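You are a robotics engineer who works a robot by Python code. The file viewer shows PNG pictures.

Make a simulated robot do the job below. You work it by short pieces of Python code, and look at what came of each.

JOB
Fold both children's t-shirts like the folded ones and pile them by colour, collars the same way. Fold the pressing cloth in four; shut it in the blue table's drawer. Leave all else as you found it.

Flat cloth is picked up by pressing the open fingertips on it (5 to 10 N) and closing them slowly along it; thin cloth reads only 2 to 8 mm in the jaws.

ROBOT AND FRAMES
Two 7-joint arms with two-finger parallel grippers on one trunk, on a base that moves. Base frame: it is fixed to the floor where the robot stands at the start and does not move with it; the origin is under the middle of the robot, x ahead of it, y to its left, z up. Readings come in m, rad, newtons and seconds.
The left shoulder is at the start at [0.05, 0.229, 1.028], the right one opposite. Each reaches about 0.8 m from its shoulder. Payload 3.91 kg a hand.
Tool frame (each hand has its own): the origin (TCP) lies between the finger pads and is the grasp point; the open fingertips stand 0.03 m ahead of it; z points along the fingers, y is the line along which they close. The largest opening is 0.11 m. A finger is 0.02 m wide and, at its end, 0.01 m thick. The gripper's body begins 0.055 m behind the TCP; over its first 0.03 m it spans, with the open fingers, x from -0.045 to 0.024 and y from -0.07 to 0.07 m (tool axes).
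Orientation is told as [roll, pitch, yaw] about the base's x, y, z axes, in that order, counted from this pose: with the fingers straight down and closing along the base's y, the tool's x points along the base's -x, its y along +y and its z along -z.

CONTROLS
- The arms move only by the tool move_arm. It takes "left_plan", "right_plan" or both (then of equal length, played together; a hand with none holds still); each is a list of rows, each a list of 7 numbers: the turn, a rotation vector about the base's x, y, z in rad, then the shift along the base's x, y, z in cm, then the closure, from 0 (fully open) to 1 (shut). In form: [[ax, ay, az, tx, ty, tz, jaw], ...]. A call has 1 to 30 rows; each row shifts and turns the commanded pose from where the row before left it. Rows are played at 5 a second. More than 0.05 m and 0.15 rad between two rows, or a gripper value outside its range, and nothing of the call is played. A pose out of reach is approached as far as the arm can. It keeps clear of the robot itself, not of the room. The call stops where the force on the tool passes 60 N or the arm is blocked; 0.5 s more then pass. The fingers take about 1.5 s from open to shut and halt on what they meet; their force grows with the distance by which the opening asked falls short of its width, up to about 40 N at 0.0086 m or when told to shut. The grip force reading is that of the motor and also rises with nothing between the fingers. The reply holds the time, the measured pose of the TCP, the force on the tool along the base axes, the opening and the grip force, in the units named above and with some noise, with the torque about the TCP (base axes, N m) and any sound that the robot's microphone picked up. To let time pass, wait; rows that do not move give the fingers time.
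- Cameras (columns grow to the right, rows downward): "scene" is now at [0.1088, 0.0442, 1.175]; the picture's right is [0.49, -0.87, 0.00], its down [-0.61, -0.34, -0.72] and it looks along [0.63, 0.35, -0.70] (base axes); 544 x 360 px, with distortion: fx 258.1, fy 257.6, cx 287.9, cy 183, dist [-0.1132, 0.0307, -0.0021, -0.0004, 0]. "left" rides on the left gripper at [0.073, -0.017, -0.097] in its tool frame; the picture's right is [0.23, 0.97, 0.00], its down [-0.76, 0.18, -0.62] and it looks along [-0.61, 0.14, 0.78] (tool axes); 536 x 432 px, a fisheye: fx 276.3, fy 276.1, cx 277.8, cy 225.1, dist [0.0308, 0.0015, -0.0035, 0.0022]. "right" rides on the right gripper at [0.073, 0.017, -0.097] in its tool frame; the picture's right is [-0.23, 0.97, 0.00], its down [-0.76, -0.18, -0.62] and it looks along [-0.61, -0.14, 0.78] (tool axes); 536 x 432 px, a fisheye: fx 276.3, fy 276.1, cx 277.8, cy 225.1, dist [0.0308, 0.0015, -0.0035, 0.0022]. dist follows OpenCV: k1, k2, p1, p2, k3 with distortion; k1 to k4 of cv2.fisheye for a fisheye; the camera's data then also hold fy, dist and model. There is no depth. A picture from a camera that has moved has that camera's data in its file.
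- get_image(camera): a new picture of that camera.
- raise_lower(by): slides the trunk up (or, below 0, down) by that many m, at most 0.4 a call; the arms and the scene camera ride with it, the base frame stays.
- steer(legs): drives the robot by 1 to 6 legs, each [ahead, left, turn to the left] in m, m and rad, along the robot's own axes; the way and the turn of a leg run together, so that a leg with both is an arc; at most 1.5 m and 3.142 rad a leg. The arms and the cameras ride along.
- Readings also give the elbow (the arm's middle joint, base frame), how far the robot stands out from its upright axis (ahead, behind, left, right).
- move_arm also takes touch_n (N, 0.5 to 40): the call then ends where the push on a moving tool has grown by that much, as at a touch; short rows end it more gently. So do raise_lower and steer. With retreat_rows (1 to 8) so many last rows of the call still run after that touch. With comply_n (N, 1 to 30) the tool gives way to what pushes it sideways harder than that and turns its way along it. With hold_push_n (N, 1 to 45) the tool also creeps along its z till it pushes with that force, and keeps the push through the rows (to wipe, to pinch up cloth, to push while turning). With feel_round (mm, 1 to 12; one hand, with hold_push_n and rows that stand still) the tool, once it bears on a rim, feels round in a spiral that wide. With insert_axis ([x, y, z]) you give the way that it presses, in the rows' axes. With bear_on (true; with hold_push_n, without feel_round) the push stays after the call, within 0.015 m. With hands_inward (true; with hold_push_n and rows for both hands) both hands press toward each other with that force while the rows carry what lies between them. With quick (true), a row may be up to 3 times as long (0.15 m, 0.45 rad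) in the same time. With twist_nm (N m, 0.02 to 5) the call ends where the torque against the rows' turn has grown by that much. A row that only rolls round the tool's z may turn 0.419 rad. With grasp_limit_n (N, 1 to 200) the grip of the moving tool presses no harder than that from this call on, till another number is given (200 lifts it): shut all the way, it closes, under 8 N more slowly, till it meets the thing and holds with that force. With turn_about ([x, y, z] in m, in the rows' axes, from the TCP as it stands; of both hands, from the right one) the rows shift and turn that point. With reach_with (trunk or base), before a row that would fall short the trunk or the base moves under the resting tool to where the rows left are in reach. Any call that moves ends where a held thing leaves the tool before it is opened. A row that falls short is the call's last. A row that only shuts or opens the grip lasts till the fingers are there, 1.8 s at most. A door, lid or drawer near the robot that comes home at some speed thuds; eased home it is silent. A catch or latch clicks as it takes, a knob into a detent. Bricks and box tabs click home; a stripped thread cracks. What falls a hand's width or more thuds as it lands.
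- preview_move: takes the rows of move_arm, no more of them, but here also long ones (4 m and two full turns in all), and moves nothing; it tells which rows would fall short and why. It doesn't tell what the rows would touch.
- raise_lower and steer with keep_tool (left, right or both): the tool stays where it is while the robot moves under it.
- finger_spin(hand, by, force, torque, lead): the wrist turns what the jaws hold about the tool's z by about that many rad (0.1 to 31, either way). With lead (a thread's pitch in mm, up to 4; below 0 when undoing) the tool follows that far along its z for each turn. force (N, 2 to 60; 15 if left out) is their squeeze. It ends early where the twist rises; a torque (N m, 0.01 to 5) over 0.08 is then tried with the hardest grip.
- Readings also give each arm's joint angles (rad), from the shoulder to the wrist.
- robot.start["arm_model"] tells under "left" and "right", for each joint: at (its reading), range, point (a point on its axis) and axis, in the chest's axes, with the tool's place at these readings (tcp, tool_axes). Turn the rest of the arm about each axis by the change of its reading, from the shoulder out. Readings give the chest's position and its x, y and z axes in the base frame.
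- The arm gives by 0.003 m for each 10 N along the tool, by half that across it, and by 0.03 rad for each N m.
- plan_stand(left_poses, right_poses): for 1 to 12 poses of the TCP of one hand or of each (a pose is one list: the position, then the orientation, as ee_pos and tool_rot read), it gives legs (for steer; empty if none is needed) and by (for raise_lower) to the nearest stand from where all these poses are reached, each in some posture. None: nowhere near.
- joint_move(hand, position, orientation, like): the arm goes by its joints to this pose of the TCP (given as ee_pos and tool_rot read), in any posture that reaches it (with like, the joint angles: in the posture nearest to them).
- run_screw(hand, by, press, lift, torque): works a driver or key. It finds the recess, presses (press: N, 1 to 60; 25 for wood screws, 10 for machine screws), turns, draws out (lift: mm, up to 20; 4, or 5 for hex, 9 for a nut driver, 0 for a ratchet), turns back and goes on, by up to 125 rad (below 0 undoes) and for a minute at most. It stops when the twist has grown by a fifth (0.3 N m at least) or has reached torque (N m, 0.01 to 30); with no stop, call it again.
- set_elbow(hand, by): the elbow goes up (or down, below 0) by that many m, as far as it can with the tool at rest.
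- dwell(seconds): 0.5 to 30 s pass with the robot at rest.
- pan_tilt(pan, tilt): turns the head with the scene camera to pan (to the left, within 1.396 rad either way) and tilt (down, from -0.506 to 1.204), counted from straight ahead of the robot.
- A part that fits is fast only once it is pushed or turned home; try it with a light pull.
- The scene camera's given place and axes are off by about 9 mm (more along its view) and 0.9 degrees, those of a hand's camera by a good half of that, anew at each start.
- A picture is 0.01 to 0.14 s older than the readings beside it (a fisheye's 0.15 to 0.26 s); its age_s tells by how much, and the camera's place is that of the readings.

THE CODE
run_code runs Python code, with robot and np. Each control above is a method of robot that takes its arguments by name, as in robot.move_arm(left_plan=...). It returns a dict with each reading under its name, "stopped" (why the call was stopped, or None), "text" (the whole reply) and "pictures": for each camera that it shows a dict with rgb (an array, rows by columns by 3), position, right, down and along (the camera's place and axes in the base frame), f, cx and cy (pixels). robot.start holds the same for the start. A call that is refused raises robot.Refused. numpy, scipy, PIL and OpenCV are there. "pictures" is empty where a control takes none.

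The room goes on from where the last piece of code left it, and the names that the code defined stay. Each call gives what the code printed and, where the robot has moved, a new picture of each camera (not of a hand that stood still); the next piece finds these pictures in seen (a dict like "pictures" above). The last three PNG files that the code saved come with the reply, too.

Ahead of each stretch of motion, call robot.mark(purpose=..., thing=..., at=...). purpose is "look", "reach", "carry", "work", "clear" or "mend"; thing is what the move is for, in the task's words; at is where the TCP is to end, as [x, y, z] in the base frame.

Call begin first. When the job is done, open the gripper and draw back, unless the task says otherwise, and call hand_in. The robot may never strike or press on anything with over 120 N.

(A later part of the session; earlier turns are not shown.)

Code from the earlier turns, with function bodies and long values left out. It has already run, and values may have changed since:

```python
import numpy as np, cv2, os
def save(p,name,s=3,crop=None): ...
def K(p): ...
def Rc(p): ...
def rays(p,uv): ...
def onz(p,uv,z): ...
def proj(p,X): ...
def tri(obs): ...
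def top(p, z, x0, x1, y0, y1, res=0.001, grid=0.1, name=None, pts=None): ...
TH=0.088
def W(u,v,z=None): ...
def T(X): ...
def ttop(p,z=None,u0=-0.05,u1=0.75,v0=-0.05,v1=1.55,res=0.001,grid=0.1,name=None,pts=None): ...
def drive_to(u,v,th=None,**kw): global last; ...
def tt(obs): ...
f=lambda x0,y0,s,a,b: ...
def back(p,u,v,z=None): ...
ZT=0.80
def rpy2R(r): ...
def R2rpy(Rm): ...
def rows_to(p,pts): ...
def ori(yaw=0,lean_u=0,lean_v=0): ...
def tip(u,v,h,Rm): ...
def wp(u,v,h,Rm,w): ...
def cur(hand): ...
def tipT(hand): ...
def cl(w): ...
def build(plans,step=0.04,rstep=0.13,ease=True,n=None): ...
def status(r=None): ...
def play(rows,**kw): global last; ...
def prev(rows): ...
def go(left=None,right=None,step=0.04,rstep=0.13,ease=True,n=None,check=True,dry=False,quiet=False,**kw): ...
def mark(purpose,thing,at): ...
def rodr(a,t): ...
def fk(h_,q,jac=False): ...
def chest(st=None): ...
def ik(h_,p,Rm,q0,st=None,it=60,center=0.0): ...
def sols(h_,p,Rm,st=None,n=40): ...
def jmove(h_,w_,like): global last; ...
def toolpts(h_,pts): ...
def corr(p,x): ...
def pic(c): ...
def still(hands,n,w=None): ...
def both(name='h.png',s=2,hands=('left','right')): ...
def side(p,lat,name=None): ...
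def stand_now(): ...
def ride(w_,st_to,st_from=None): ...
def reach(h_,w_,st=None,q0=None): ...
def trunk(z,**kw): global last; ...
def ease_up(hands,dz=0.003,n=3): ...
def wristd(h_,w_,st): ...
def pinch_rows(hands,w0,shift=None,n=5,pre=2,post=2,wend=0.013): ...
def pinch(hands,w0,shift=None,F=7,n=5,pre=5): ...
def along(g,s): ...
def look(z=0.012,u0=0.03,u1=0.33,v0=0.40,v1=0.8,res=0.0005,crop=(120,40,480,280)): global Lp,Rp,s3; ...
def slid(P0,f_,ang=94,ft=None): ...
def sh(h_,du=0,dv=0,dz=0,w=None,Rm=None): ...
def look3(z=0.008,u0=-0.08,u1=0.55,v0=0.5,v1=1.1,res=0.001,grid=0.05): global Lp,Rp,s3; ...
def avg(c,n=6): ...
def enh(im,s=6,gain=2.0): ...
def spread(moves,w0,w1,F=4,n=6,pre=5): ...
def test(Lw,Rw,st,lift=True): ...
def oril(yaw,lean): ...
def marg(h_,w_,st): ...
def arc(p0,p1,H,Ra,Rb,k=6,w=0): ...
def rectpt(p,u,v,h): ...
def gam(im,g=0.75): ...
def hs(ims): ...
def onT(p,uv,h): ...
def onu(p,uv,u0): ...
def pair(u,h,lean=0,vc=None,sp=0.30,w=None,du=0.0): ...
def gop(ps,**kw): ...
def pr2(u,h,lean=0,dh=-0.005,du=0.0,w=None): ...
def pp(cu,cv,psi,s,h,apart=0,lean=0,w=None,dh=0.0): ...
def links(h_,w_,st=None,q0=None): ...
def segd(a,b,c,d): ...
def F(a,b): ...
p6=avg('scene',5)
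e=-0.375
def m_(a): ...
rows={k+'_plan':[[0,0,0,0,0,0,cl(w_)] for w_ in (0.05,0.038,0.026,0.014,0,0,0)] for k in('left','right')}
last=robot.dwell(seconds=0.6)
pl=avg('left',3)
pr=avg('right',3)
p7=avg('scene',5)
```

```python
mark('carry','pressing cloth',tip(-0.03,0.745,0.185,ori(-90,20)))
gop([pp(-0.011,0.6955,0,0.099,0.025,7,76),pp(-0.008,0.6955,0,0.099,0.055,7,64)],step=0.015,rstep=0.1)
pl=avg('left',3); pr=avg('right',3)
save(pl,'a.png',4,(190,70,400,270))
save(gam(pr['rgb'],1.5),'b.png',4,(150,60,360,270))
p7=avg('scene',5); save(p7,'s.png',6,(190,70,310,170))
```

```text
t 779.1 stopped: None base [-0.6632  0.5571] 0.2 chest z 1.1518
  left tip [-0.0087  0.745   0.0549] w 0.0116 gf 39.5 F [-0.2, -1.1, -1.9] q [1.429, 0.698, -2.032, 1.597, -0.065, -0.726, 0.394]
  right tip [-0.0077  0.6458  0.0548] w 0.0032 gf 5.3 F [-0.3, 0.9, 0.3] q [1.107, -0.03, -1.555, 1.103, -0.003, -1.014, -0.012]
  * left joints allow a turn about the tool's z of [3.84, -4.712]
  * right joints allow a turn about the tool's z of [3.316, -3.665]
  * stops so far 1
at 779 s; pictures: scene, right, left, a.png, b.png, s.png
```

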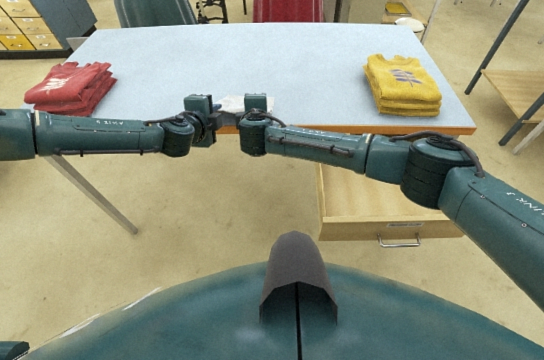

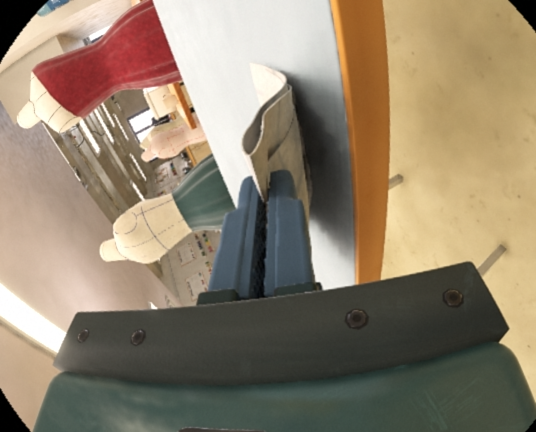

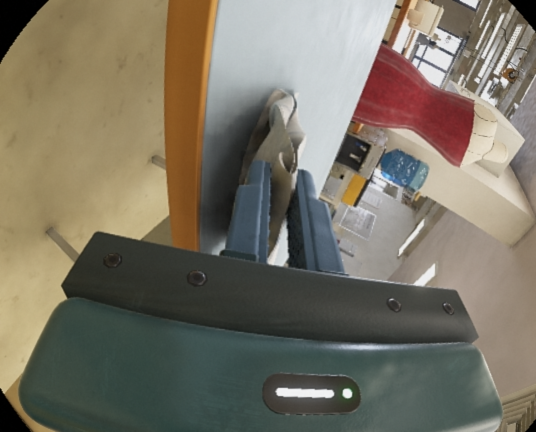

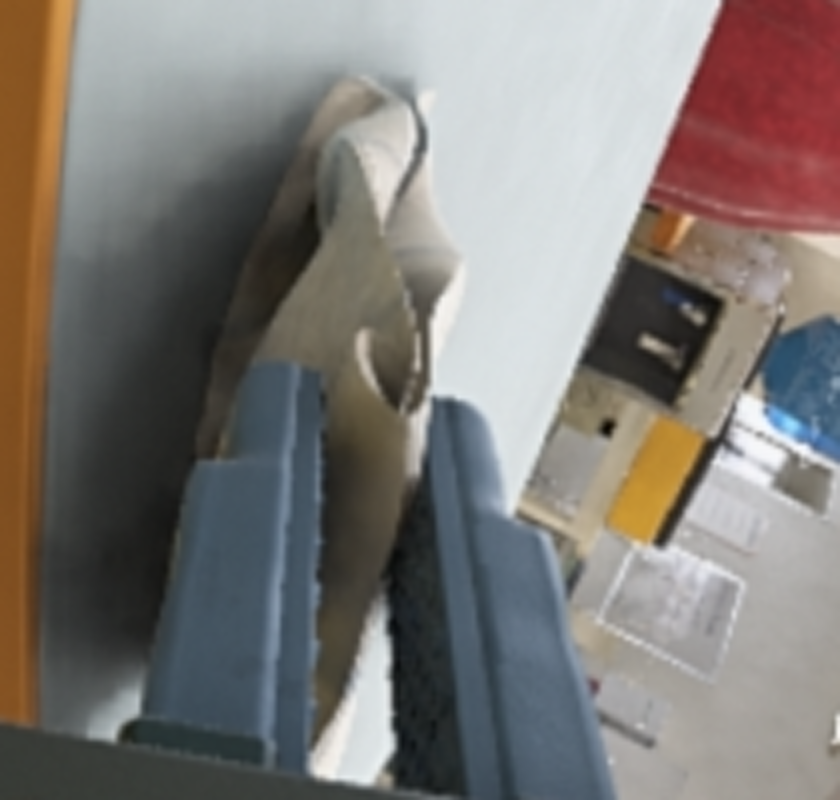

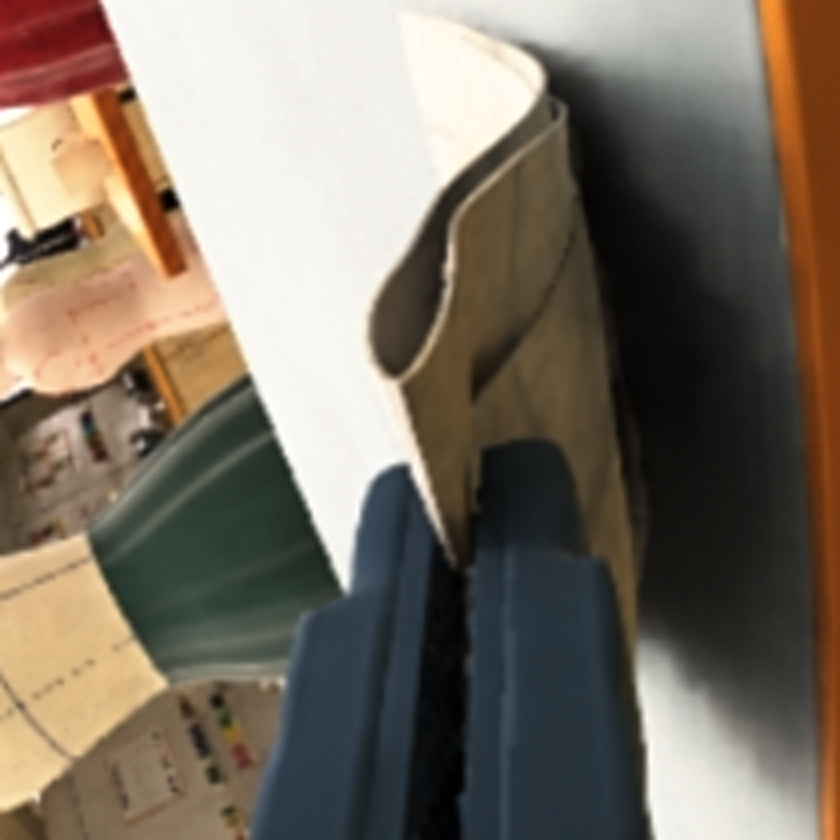

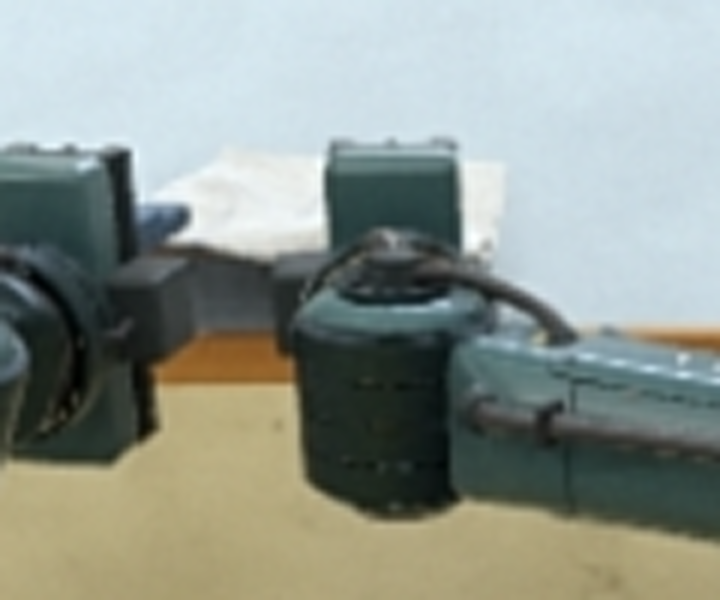

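```python
path=[pp(-0.005,0.6955,0,0.099,0.115,7,46),pp(-0.015,0.69,0,0.099,0.175,7,30),pp(-0.065,0.635,0,0.099,0.19,7,22),pp(-0.13,0.57,0,0.099,0.185,7,18)]
gop(path,step=0.025,rstep=0.1)
if not last['stopped'] and last['left_grip_width']>0.001 and last['right_grip_width']>0.001:
    mark('carry','pressing cloth',tip(-0.04,0.345,0.185,ori(-90,18)))
    drive_to(-0.578,0.285,TH); status()
p8=avg('scene',5); pl=avg('left',3); pr=avg('right',3)
save(p8,'s.png',3,(160,30,430,270))
save(pl,'a.png',3,(150,50,400,280))
save(gam(pr['rgb'],1.3),'b.png',3,(150,40,400,280))
```

```text
t 782.4 stopped: None base [-0.6632  0.5571] 0.2 chest z 1.1522
  left tip [-0.1302  0.6198  0.1854] w 0.0102 gf 36.9 F [0.1, -2.8, -1.4] q [1.991, 0.435, -1.995, 1.67, 1.686, -1.07, -0.396]
  right tip [-0.1304  0.5211  0.1856] w 0.0032 gf 4.2 F [0.2, 2.1, 0.2] q [1.316, 0.344, -1.11, 1.634, 1.091, -1.702, -0.466]
  * left joints allow a turn about the tool's z of [2.618, -3.665]
  * right joints allow a turn about the tool's z of [3.665, -2.618]
  * stops so far 1
[0.08465659601599314, -0.2723122933099353, -0.0040000000000000036] None [-0.5743  0.2826  0.    ] 0.091
t 785.5 stopped: None base [-0.5743  0.2826] 0.2 chest z 1.152
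  left tip [-0.0444  0.3474  0.1851] w 0.0102 gf 36.7 F [0.0, -2.4, -1.6] q [1.99, 0.433, -1.995, 1.667, 1.686, -1.07, -0.396]
  right tip [-0.044   0.2488  0.1852] w 0.0032 gf 4.7 F [0.0, 1.5, -0.3] q [1.318, 0.342, -1.11, 1.63, 1.091, -1.702, -0.469]
  * stops so far 1
at 786 s; pictures: scene, right, left, s.png, a.png, b.png
```

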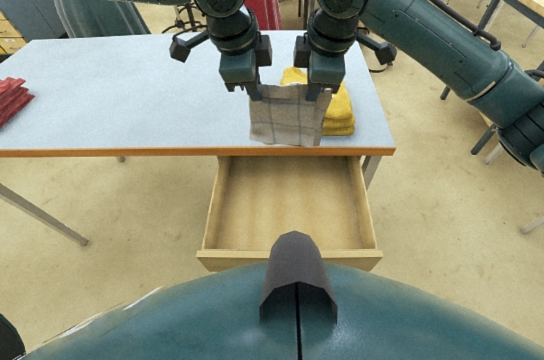

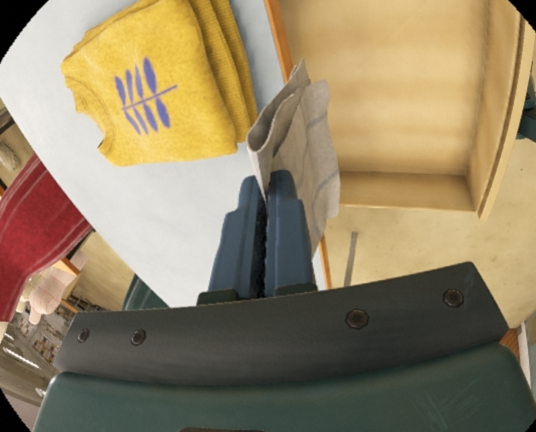

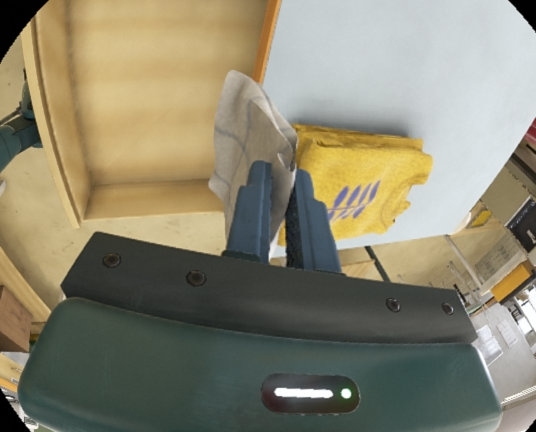

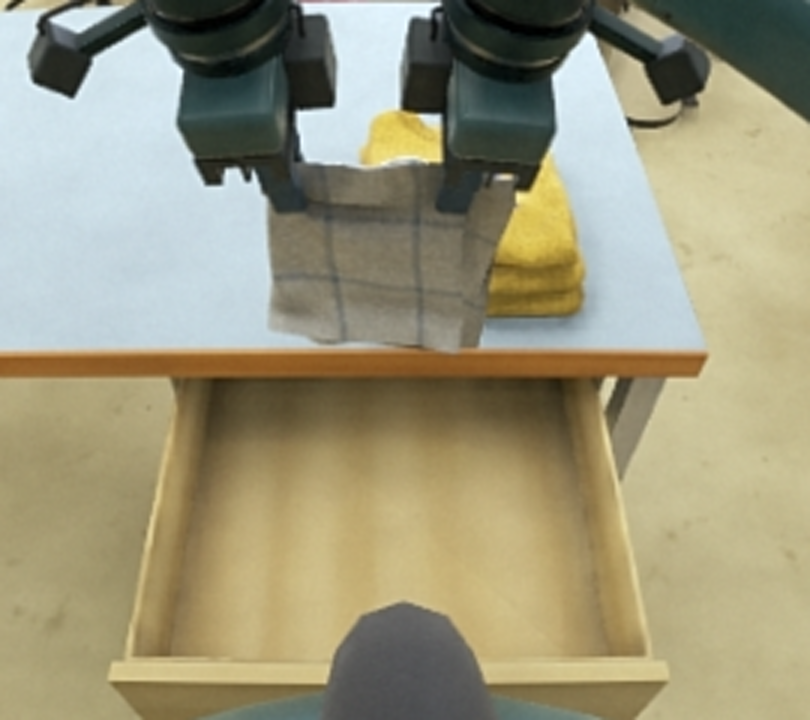

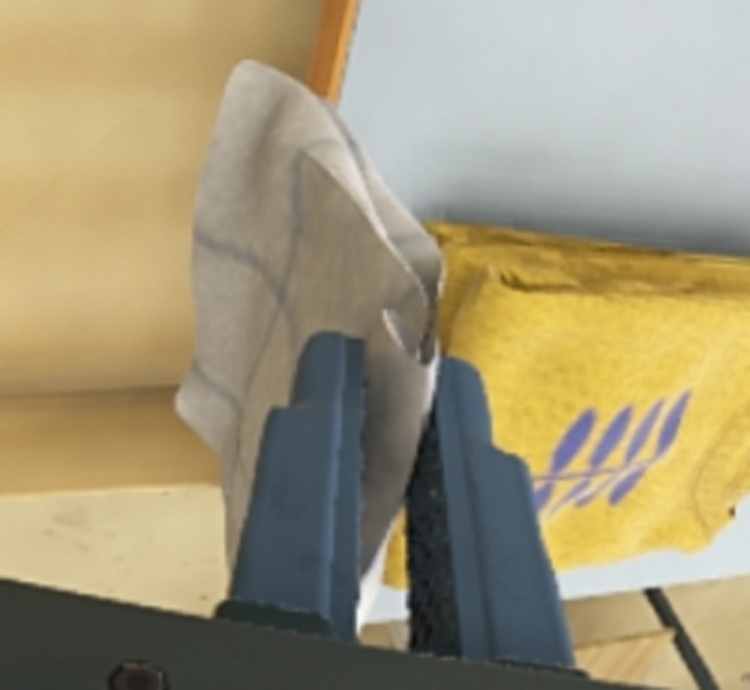

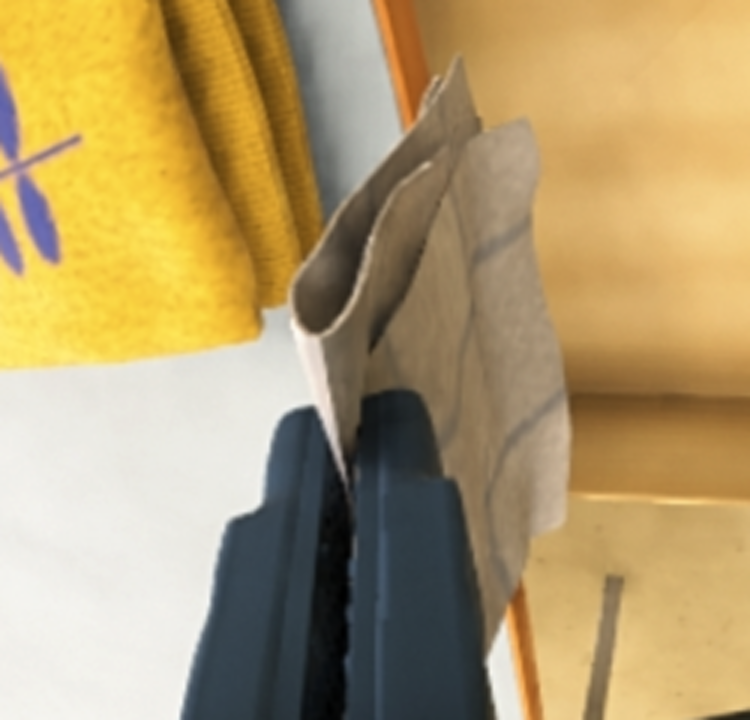

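```python
def F3(x0,y0,a,b): return (x0+a/3-0.33,y0+b/3-0.33)
print('near-left bottom',tt([(pl,F3(150,50,240,62)),(p8,F3(160,30,269,330))]))
print('near-right bottom (outer)',tt([(pr,F3(150,40,527,120)),(p8,F3(160,30,458,351))]))
print('inner right bottom',tt([(pr,F3(150,40,459,57)),(p8,F3(160,30,479,345))]))
print('front inner top',onT(p8,[F3(160,30,135,657),F3(160,30,645,657)],-0.045).tolist(),'front board',onT(p8,[F3(160,30,110,681),F3(160,30,668,682),F3(160,30,112,661)],-0.037).tolist())
print('rim',onT(p8,[F3(160,30,200,351),F3(160,30,600,352)],0).tolist())
print('front-left inner corner top L/R cam',tt([(pl,(82,219)),(p8,F3(160,30,645,657))]),tt([(pr,(476,208)),(p8,F3(160,30,135,657))]))
print('floor corner',onu(pl,[[92,185]],-0.262),onu(pr,[[467,175]],-0.262))
vcz=0.297; s_=0.097
lay=[(-0.047,0.10,14),(-0.045,0.03,14),(-0.06,0.0,16),(-0.10,-0.04,18),(-0.14,-0.078,16),(-0.175,-0.113,9)]
qa,qb=last['left_joint angles'],last['right_joint angles']
for u_,h_,l_ in lay:
    a,b=pp(u_,vcz,0,s_,h_,7,l_)
    A,qa,ea=links('left',a,None,qa); B,qb,eb=links('right',b,None,qb)
    th=np.radians(l_); nb=(u_-0.085*np.sin(th)-0.07*np.cos(th),ZT+h_+0.085*np.cos(th)-0.07*np.sin(th)); fb=(u_-0.085*np.sin(th)+0.07*np.cos(th),ZT+h_+0.085*np.cos(th)+0.07*np.sin(th))
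    print((u_,h_,l_),'near body corner',np.round(nb,3),'far',np.round(fb,3),np.round(qa,2),round(ea,4),round(eb,4),'wrist',np.round(A[2],2))
gop([pp(u_,vcz,0,s_,h_,7,l_) for u_,h_,l_ in lay],dry=True,step=0.022)
```

```text
near-left bottom (array([-0.0583,  0.3737,  0.8768]), array([0.0018, 0.0018]))
near-right bottom (outer) (array([-0.0567,  0.2338,  0.8579]), array([0.0034, 0.0034]))
inner right bottom (array([-0.0381,  0.216 ,  0.8458]), array([0.0041, 0.0041]))
front inner top [[-0.2648, 0.4657], [-0.2624, 0.0966]] front board [[-0.2861, 0.4777], [-0.2844, 0.0861], [-0.2713, 0.4791]]
rim [[-0.0051, 0.4465], [-0.0035, 0.1006]]
front-left inner corner top L/R cam (array([-0.2641,  0.0981,  0.7588]), array([0.0002, 0.0002])) (array([-0.2616,  0.469 ,  0.749 ]), array([0.0014, 0.0014]))
floor corner [[-0.262  0.101 -0.126]] [[-0.262  0.467 -0.133]]
(-0.047, 0.1, 14) near body corner [-0.135  0.966] far [0.    0.999] [ 1.63  0.46 -1.77  1.61  1.43 -1.18 -0.4 ] 0.0 0.0 wrist [-0.1   0.37  1.11]
(-0.045, 0.03, 14) near body corner [-0.133  0.896] far [0.002 0.929] [ 1.39  0.45 -1.67  1.55  1.23 -1.18 -0.42] 0.0 0.0 wrist [-0.1   0.37  1.04]
(-0.06, 0.0, 16) near body corner [-0.151  0.862] far [-0.016  0.901] [ 1.26  0.47 -1.61  1.6   1.07 -1.19 -0.37] 0.0 0.0 wrist [-0.12  0.37  1.01]
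(-0.1, -0.04, 18) near body corner [-0.193  0.819] far [-0.06   0.862] [ 1.11  0.51 -1.58  1.72  0.85 -1.19 -0.27] 0.0 0.0 wrist [-0.17  0.37  0.97]
(-0.14, -0.078, 16) near body corner [-0.231  0.784] far [-0.096  0.823] [ 0.97  0.52 -1.56  1.77  0.75 -1.21 -0.24] 0.0 0.0 wrist [-0.2   0.37  0.93]
(-0.175, -0.113, 9) near body corner [-0.257  0.76 ] far [-0.119  0.782] [ 0.87  0.51 -1.52  1.72  0.79 -1.22 -0.29] 0.0 0.0 wrist [-0.21  0.37  0.9 ]
17 every row is in reach
at 786 s; pictures: scene
```

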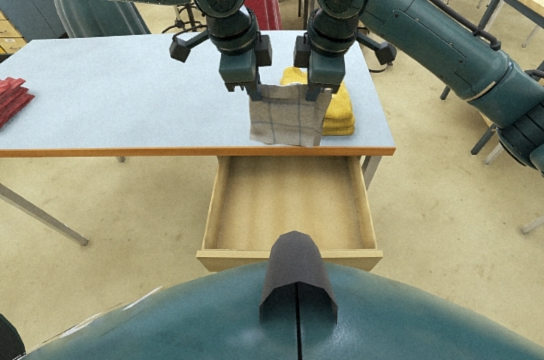

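```python
p8=avg('scene',12); pl=avg('left',8); pr=avg('right',8)
def stretch(im,lo=1,hi=99):
    a=im.astype(float); l,h=np.percentile(a,[lo,hi]); return np.clip((a-l)/(h-l)*255,0,255).astype(np.uint8)
save(stretch(p8['rgb'][72:156,240:340]),'s.png',10)
save(stretch(pl['rgb'][60:250,198:310]),'a.png',5)
save(stretch(pr['rgb'][50:270,238:350]),'b.png',5)
```

```text
at 786 s; pictures: s.png, a.png, b.png
```

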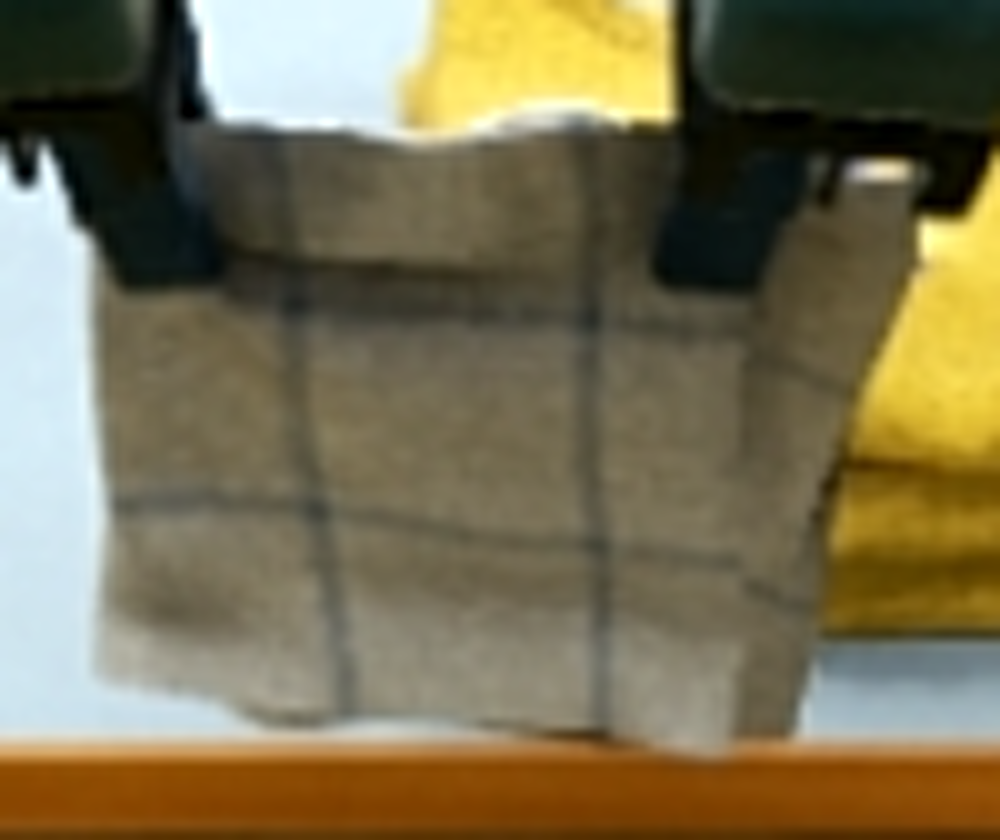

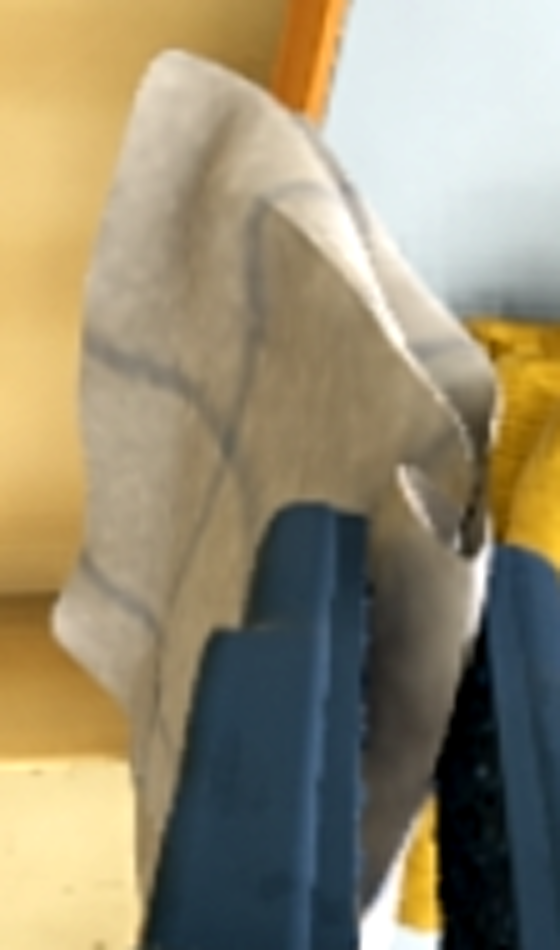

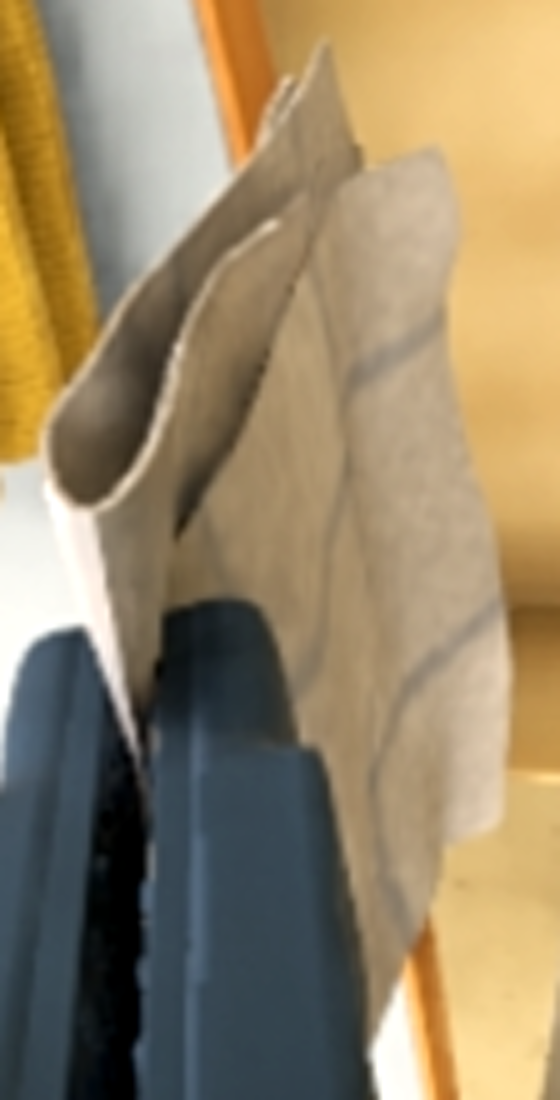

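```python
S=lambda a,b:(240+a/10-0.45,72+b/10-0.45); Lc=lambda a,b:(198+a/5-0.4,60+b/5-0.4); Rc=lambda a,b:(238+a/5-0.4,50+b/5-0.4)
print('I1',tt([(p8,S(318,512)),(pl,Lc(230,455)),(pr,Rc(382,735))]))
print('I2',tt([(p8,S(600,548)),(pl,Lc(160,637)),(pr,Rc(345,397))]))
print('B1',tt([(p8,S(345,715)),(pl,Lc(85,347)),(pr,Rc(503,602))]))
print('B2',tt([(p8,S(603,738)),(pl,Lc(80,563)),(pr,Rc(442,322))]))
print('BL',tt([(p8,S(98,675)),(pl,Lc(170,52)),(pr,Rc(497,828))]))
print('BR',tt([(p8,S(728,755)),(pl,Lc(55,622)),(pr,Rc(440,148))]))
print('E2 left',tt([(p8,S(115,508)),(pl,Lc(262,203))]))
```

```text
Traceback (most recent call last):
  File "code207", line 3, in <module>
    print('I1',tt([(p8,S(318,512)),(pl,Lc(230,455)),(pr,Rc(382,735))]))
               ~~^^^^^^^^^^^^^^^^^^^^^^^^^^^^^^^^^^^^^^^^^^^^^^^^^^^^^
  File "code7", line 3, in tt
    X,e=tri(obs); return T(X),np.round(e,4)
        ~~~^^^^^
  File "code2", line 32, in tri
    d=rays(p,[uv])[0];o=np.array(p['position']);M=np.eye(3)-np.outer(d,d);A+=M;b+=M@o;L.append((M,o))
      ~~~~^^^^^^^^
  File "code2", line 8, in rays
    n=n.reshape(-1,2); d=np.c_[n,np.ones(len(n))]@Rc(p).T
                                                  ~~^^^
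TypeError: <lambda>() missing 1 required positional argument: 'b'
at 786 s; pictures: none, as the robot has not moved
```

```python
def Rc(p): return np.stack([np.array(p['right']),np.array(p['down']),np.array(p['along'])],1)
sS=lambda a,b:(240+a/10-0.45,72+b/10-0.45); sL=lambda a,b:(198+a/5-0.4,60+b/5-0.4); sR=lambda a,b:(238+a/5-0.4,50+b/5-0.4)
print('check rim',onT(p8,[F3(160,30,200,351)],0))
print('I1',tt([(p8,sS(318,512)),(pl,sL(230,455)),(pr,sR(382,735))]))
print('I2',tt([(p8,sS(600,548)),(pl,sL(160,637)),(pr,sR(345,397))]))
print('B1',tt([(p8,sS(345,715)),(pl,sL(85,347)),(pr,sR(503,602))]))
print('B2',tt([(p8,sS(603,738)),(pl,sL(80,563)),(pr,sR(442,322))]))
print('BL',tt([(p8,sS(98,675)),(pl,sL(170,52)),(pr,sR(497,828))]))
print('BR',tt([(p8,sS(728,755)),(pl,sL(55,622)),(pr,sR(440,148))]))
print('E2 left',tt([(p8,sS(115,508)),(pl,sL(262,203))]))
```

```text
check rim [[-0.0051  0.4465]]
I1 (array([-0.0438,  0.3213,  0.9124]), array([0.0018, 0.0014, 0.0012]))
I2 (array([-0.0429,  0.2642,  0.8965]), array([0.0061, 0.0066, 0.0008]))
B1 (array([-0.0621,  0.3185,  0.8727]), array([0.0015, 0.0021, 0.0029]))
B2 (array([-0.0568,  0.2628,  0.8629]), array([0.0041, 0.0022, 0.0055]))
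BL (array([-0.0564,  0.3743,  0.8781]), array([0.0021, 0.0023, 0.0016]))
BR (array([-0.0576,  0.2353,  0.8531]), array([0.0047, 0.005 , 0.0041]))
E2 left (array([-0.0485,  0.3658,  0.9183]), array([0.0015, 0.0015]))
at 786 s; pictures: none, as the robot has not moved
```

```python
mark('carry','pressing cloth',tip(-0.175,0.345,-0.113,ori(-90,8)))
lay=[(-0.047,0.11,17),(-0.044,0.03,18),(-0.056,0.001,22),(-0.095,-0.021,29),(-0.132,-0.045,25)]
gop([pp(u_,vcz,0,0.0972,h_,7,l_) for u_,h_,l_ in lay],step=0.02)
p9=avg('scene',5); pl=avg('left',5); pr=avg('right',5)
save(pl,'a.png',4,(180,50,420,270))
save(pr,'b.png',4,(130,40,370,270))
save(p9,'s.png',4,(190,120,400,280))
```

```text
t 789.2 stopped: None base [-0.5744  0.2829] 0.2 chest z 1.1528
  left tip [-0.1325  0.3469 -0.0455] w 0.01 gf 35.8 F [0.0, -1.4, -1.5] q [1.51, 0.403, -2.196, 1.894, 0.723, -0.939, 0.319]
  right tip [-0.1326  0.2493 -0.0451] w 0.0032 gf 4.1 F [-0.1, 0.6, 0.0] q [0.848, 0.463, -1.414, 1.852, 0.504, -1.356, -0.209]
  * left joints allow a turn about the tool's z of [3.665, -4.014]
  * right joints allow a turn about the tool's z of [3.142, -3.665]
  * stops so far 1
at 789 s; pictures: scene, right, left, a.png, b.png, s.png
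```

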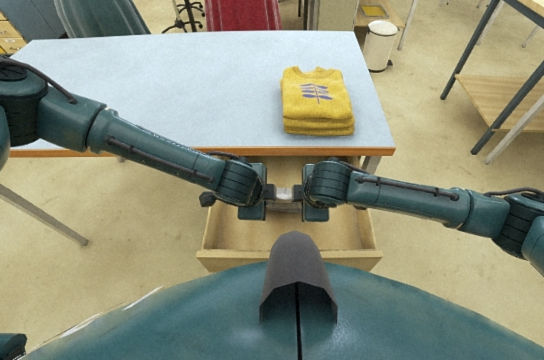

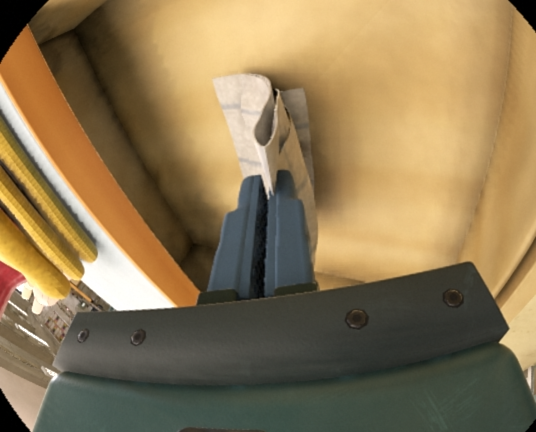

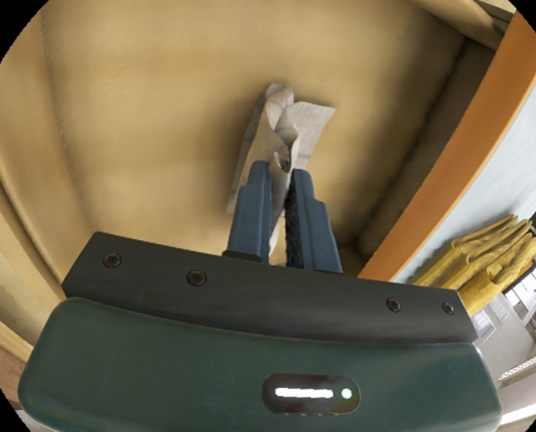

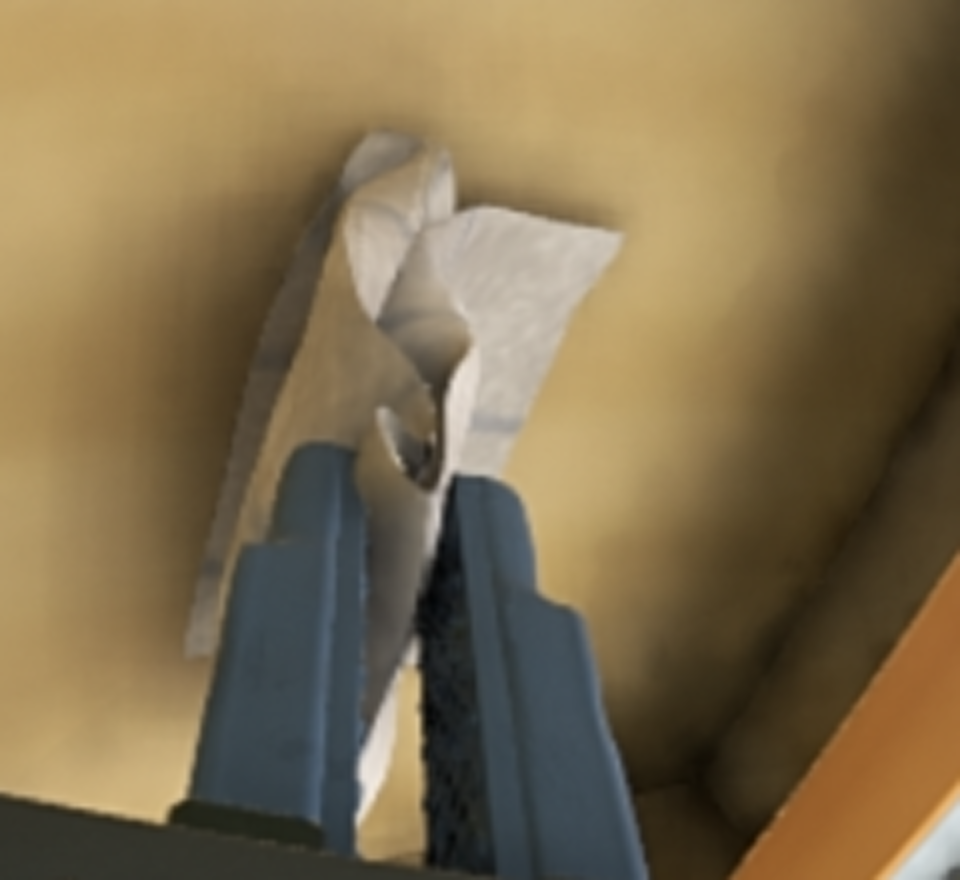

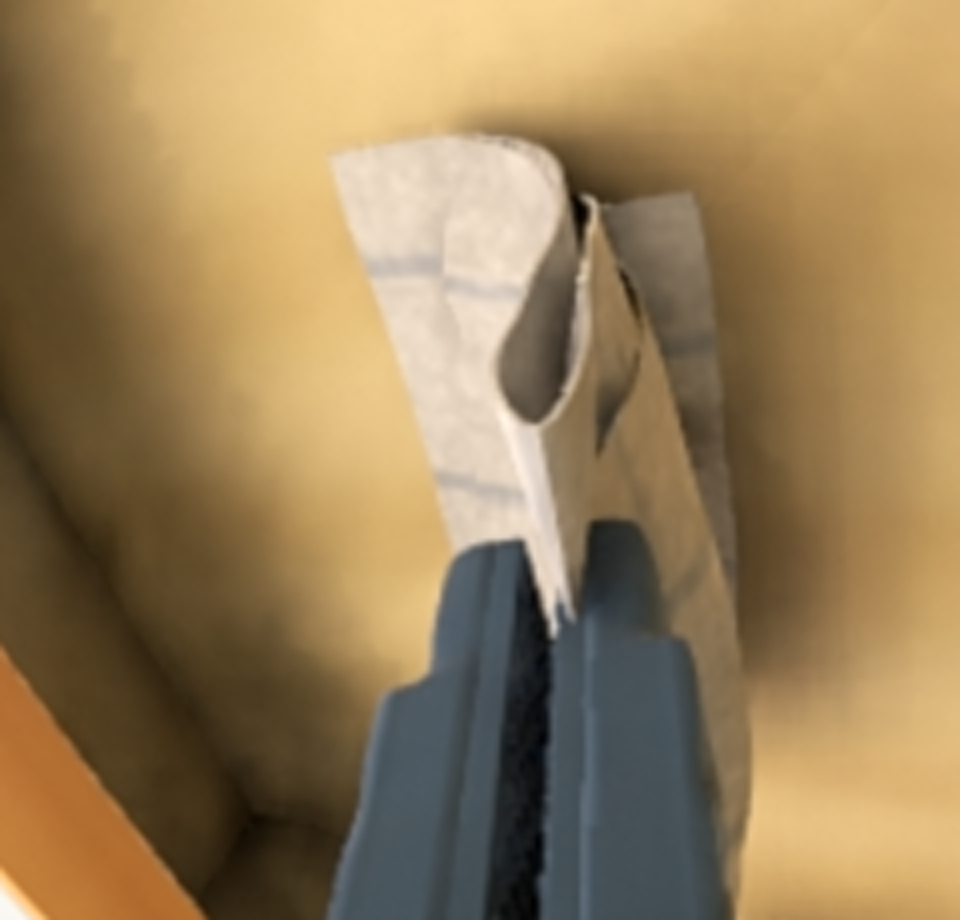

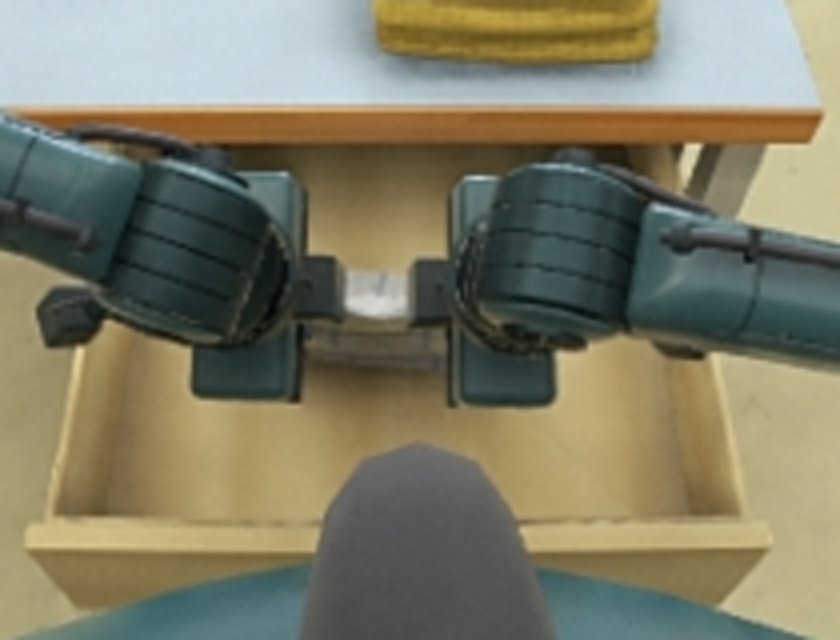

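```python
mark('mend','pressing cloth',tip(-0.205,0.345,0.025,ori(-90,-12)))
gop([pp(u_,vcz,0,0.0972,h_,7,l_) for u_,h_,l_ in [(-0.145,-0.005,16),(-0.175,0.022,2),(-0.203,0.028,-12)]],step=0.02,rstep=0.1)
p9=avg('scene',5); pl=avg('left',5); pr=avg('right',5)
save(pl,'a.png',4,(160,40,400,270))
save(pr,'b.png',4,(150,30,390,270))
```

```text
t 791.6 stopped: None base [-0.5744  0.2829] 0.2 chest z 1.1522
  left tip [-0.2025  0.3453  0.0281] w 0.01 gf 36.4 F [0.7, -1.6, -1.0] q [1.649, 0.456, -2.026, 1.799, 1.806, -1.084, -0.349]
  right tip [-0.2025  0.249   0.0284] w 0.0032 gf 4.6 F [0.6, 0.5, -0.2] q [0.958, 0.394, -1.176, 1.763, 1.272, -1.735, -0.316]
  * left joints allow a turn about the tool's z of [2.618, -3.665]
  * right joints allow a turn about the tool's z of [3.316, -2.618]
  * stops so far 1
at 792 s; pictures: scene, right, left, a.png, b.png
```

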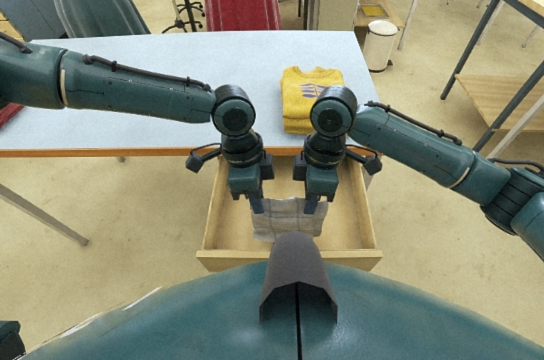

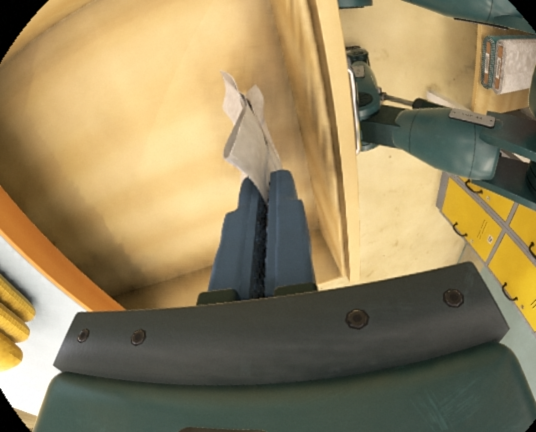

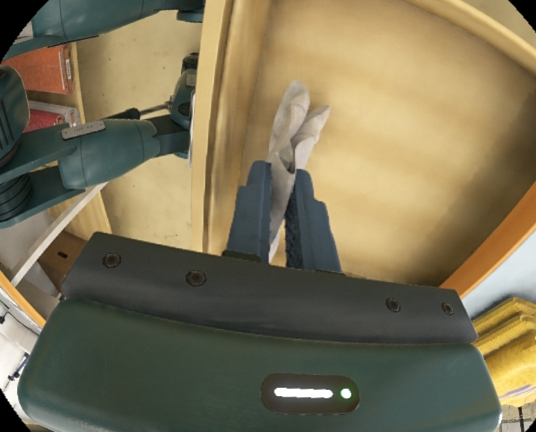

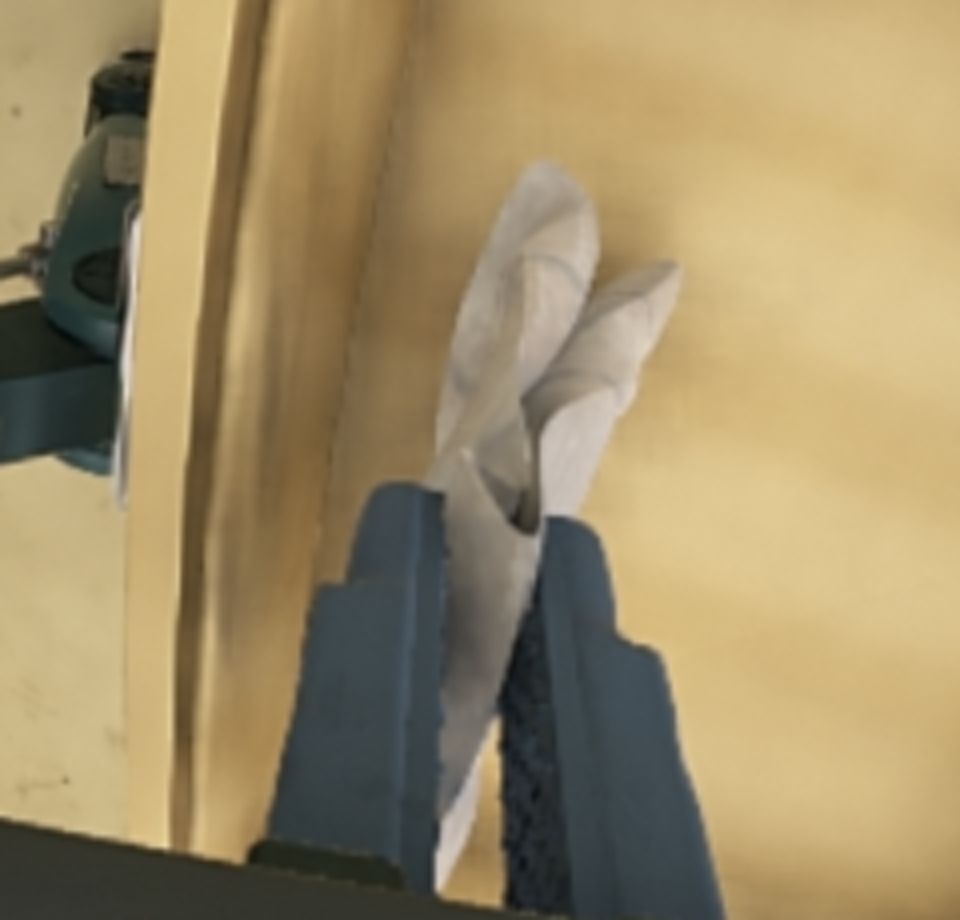

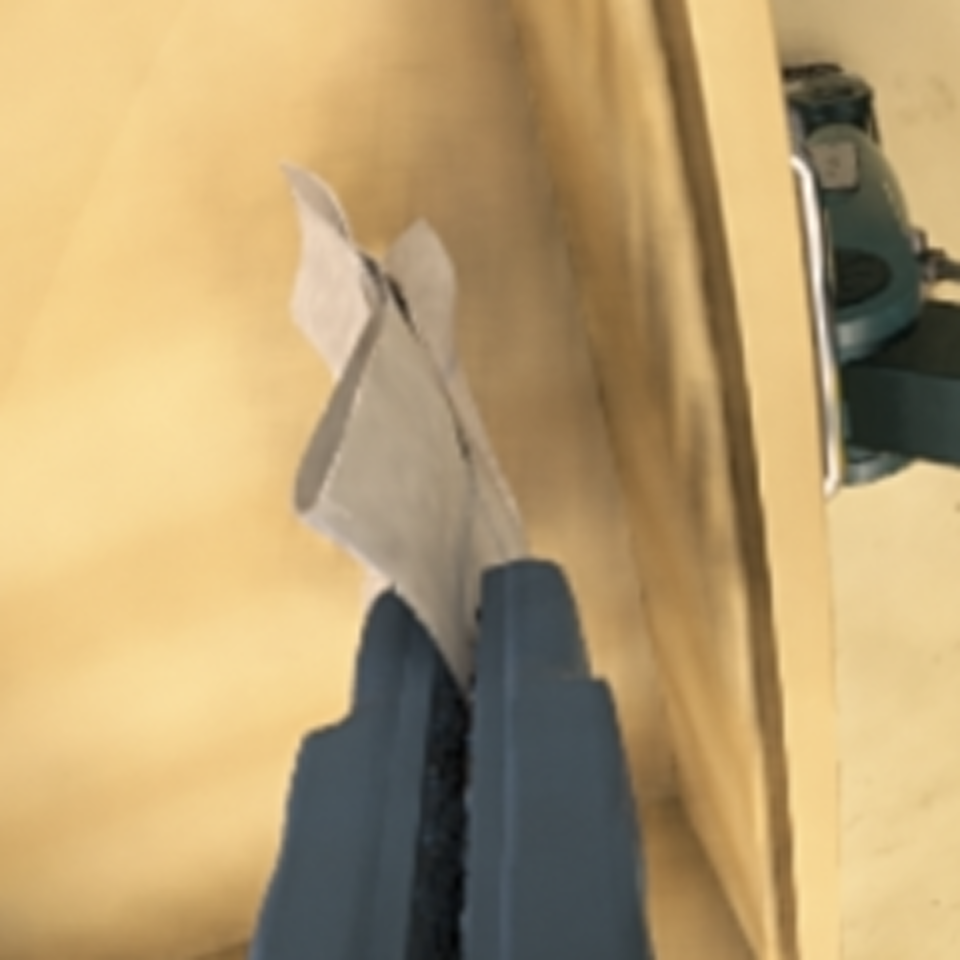

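```python
for z_ in(0.675,0.685,0.695):
    print(z_,'far L',onT(pl,[[329.6,105.4]],z_-ZT),'far R',onT(pr,[[220.4,70.9],[223,106]],z_-ZT).tolist())
print('near L',onT(pl,[[296,80.5]],0.72-ZT),'near R',onT(pr,[[255,85]],0.70-ZT))
print('far 2nd line L',onT(pl,[[318,137]],0.735-ZT))
save(p9,'s.png',8,(235,180,345,260))
```

```text
0.675 far L [[-0.1841  0.345 ]] far R [[-0.1954, 0.2138], [-0.187, 0.2478]]
0.685 far L [[-0.1845  0.3482]] far R [[-0.1956, 0.2119], [-0.1875, 0.2447]]
0.695 far L [[-0.1848  0.3514]] far R [[-0.1957, 0.2101], [-0.188, 0.2416]]
near L [[-0.2185  0.3713]] near R [[-0.2202  0.2305]]
far 2nd line L [[-0.1863  0.3346]]
at 792 s; pictures: s.png
```

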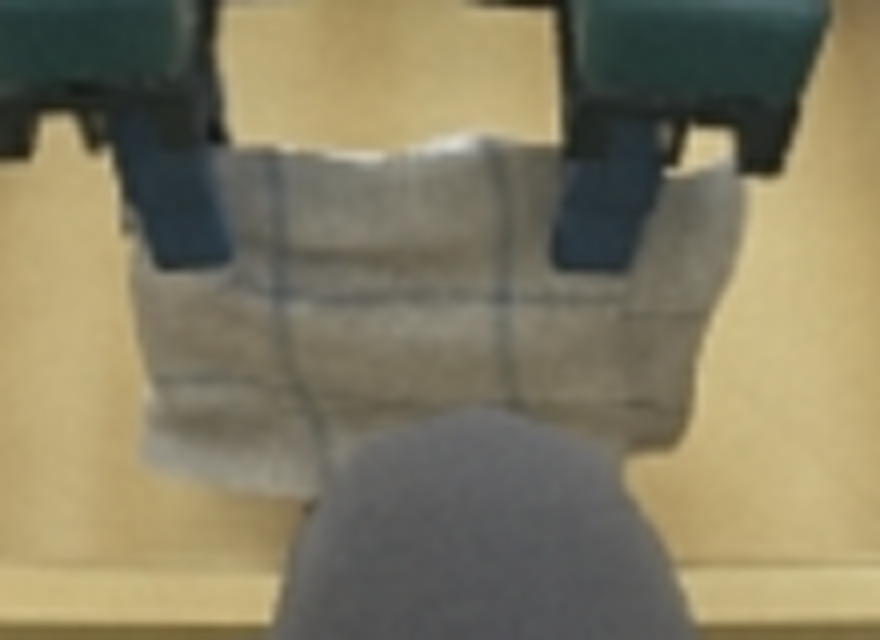

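```python
mark('carry','pressing cloth',tip(-0.09,0.345,-0.115,ori(-90,0)))
gop([pp(u_,vcz,0,0.0972,h_,7,l_) for u_,h_,l_ in [(-0.226,0.022,-16),(-0.205,0.009,-20),(-0.17,-0.005,-24),(-0.135,-0.025,-24),(-0.115,-0.045,-20)]],step=0.016,rstep=0.1)
p9=avg('scene',5); pl=avg('left',5); pr=avg('right',5)
save(pl,'a.png',4,(160,40,400,270))
save(pr,'b.png',4,(150,30,390,270))
save(p9,'s.png',8,(230,170,345,260))
```

```text
t 794.7 stopped: None base [-0.5744  0.2829] 0.2 chest z 1.1514
  left tip [-0.1153  0.345  -0.0446] w 0.01 gf 36.0 F [0.3, -2.4, -0.7] q [1.408, 0.229, -1.977, 1.096, 1.997, -1.257, -0.81]
  right tip [-0.1152  0.2479 -0.0452] w 0.0032 gf 4.7 F [0.4, 1.2, -0.1] q [1.005, 0.175, -1.197, 1.049, 1.304, -1.656, -0.749]
  * left joints allow a turn about the tool's z of [2.094, -4.014]
  * right joints allow a turn about the tool's z of [3.84, -2.269]
  * stops so far 1
at 795 s; pictures: scene, right, left, a.png, b.png, s.png
```

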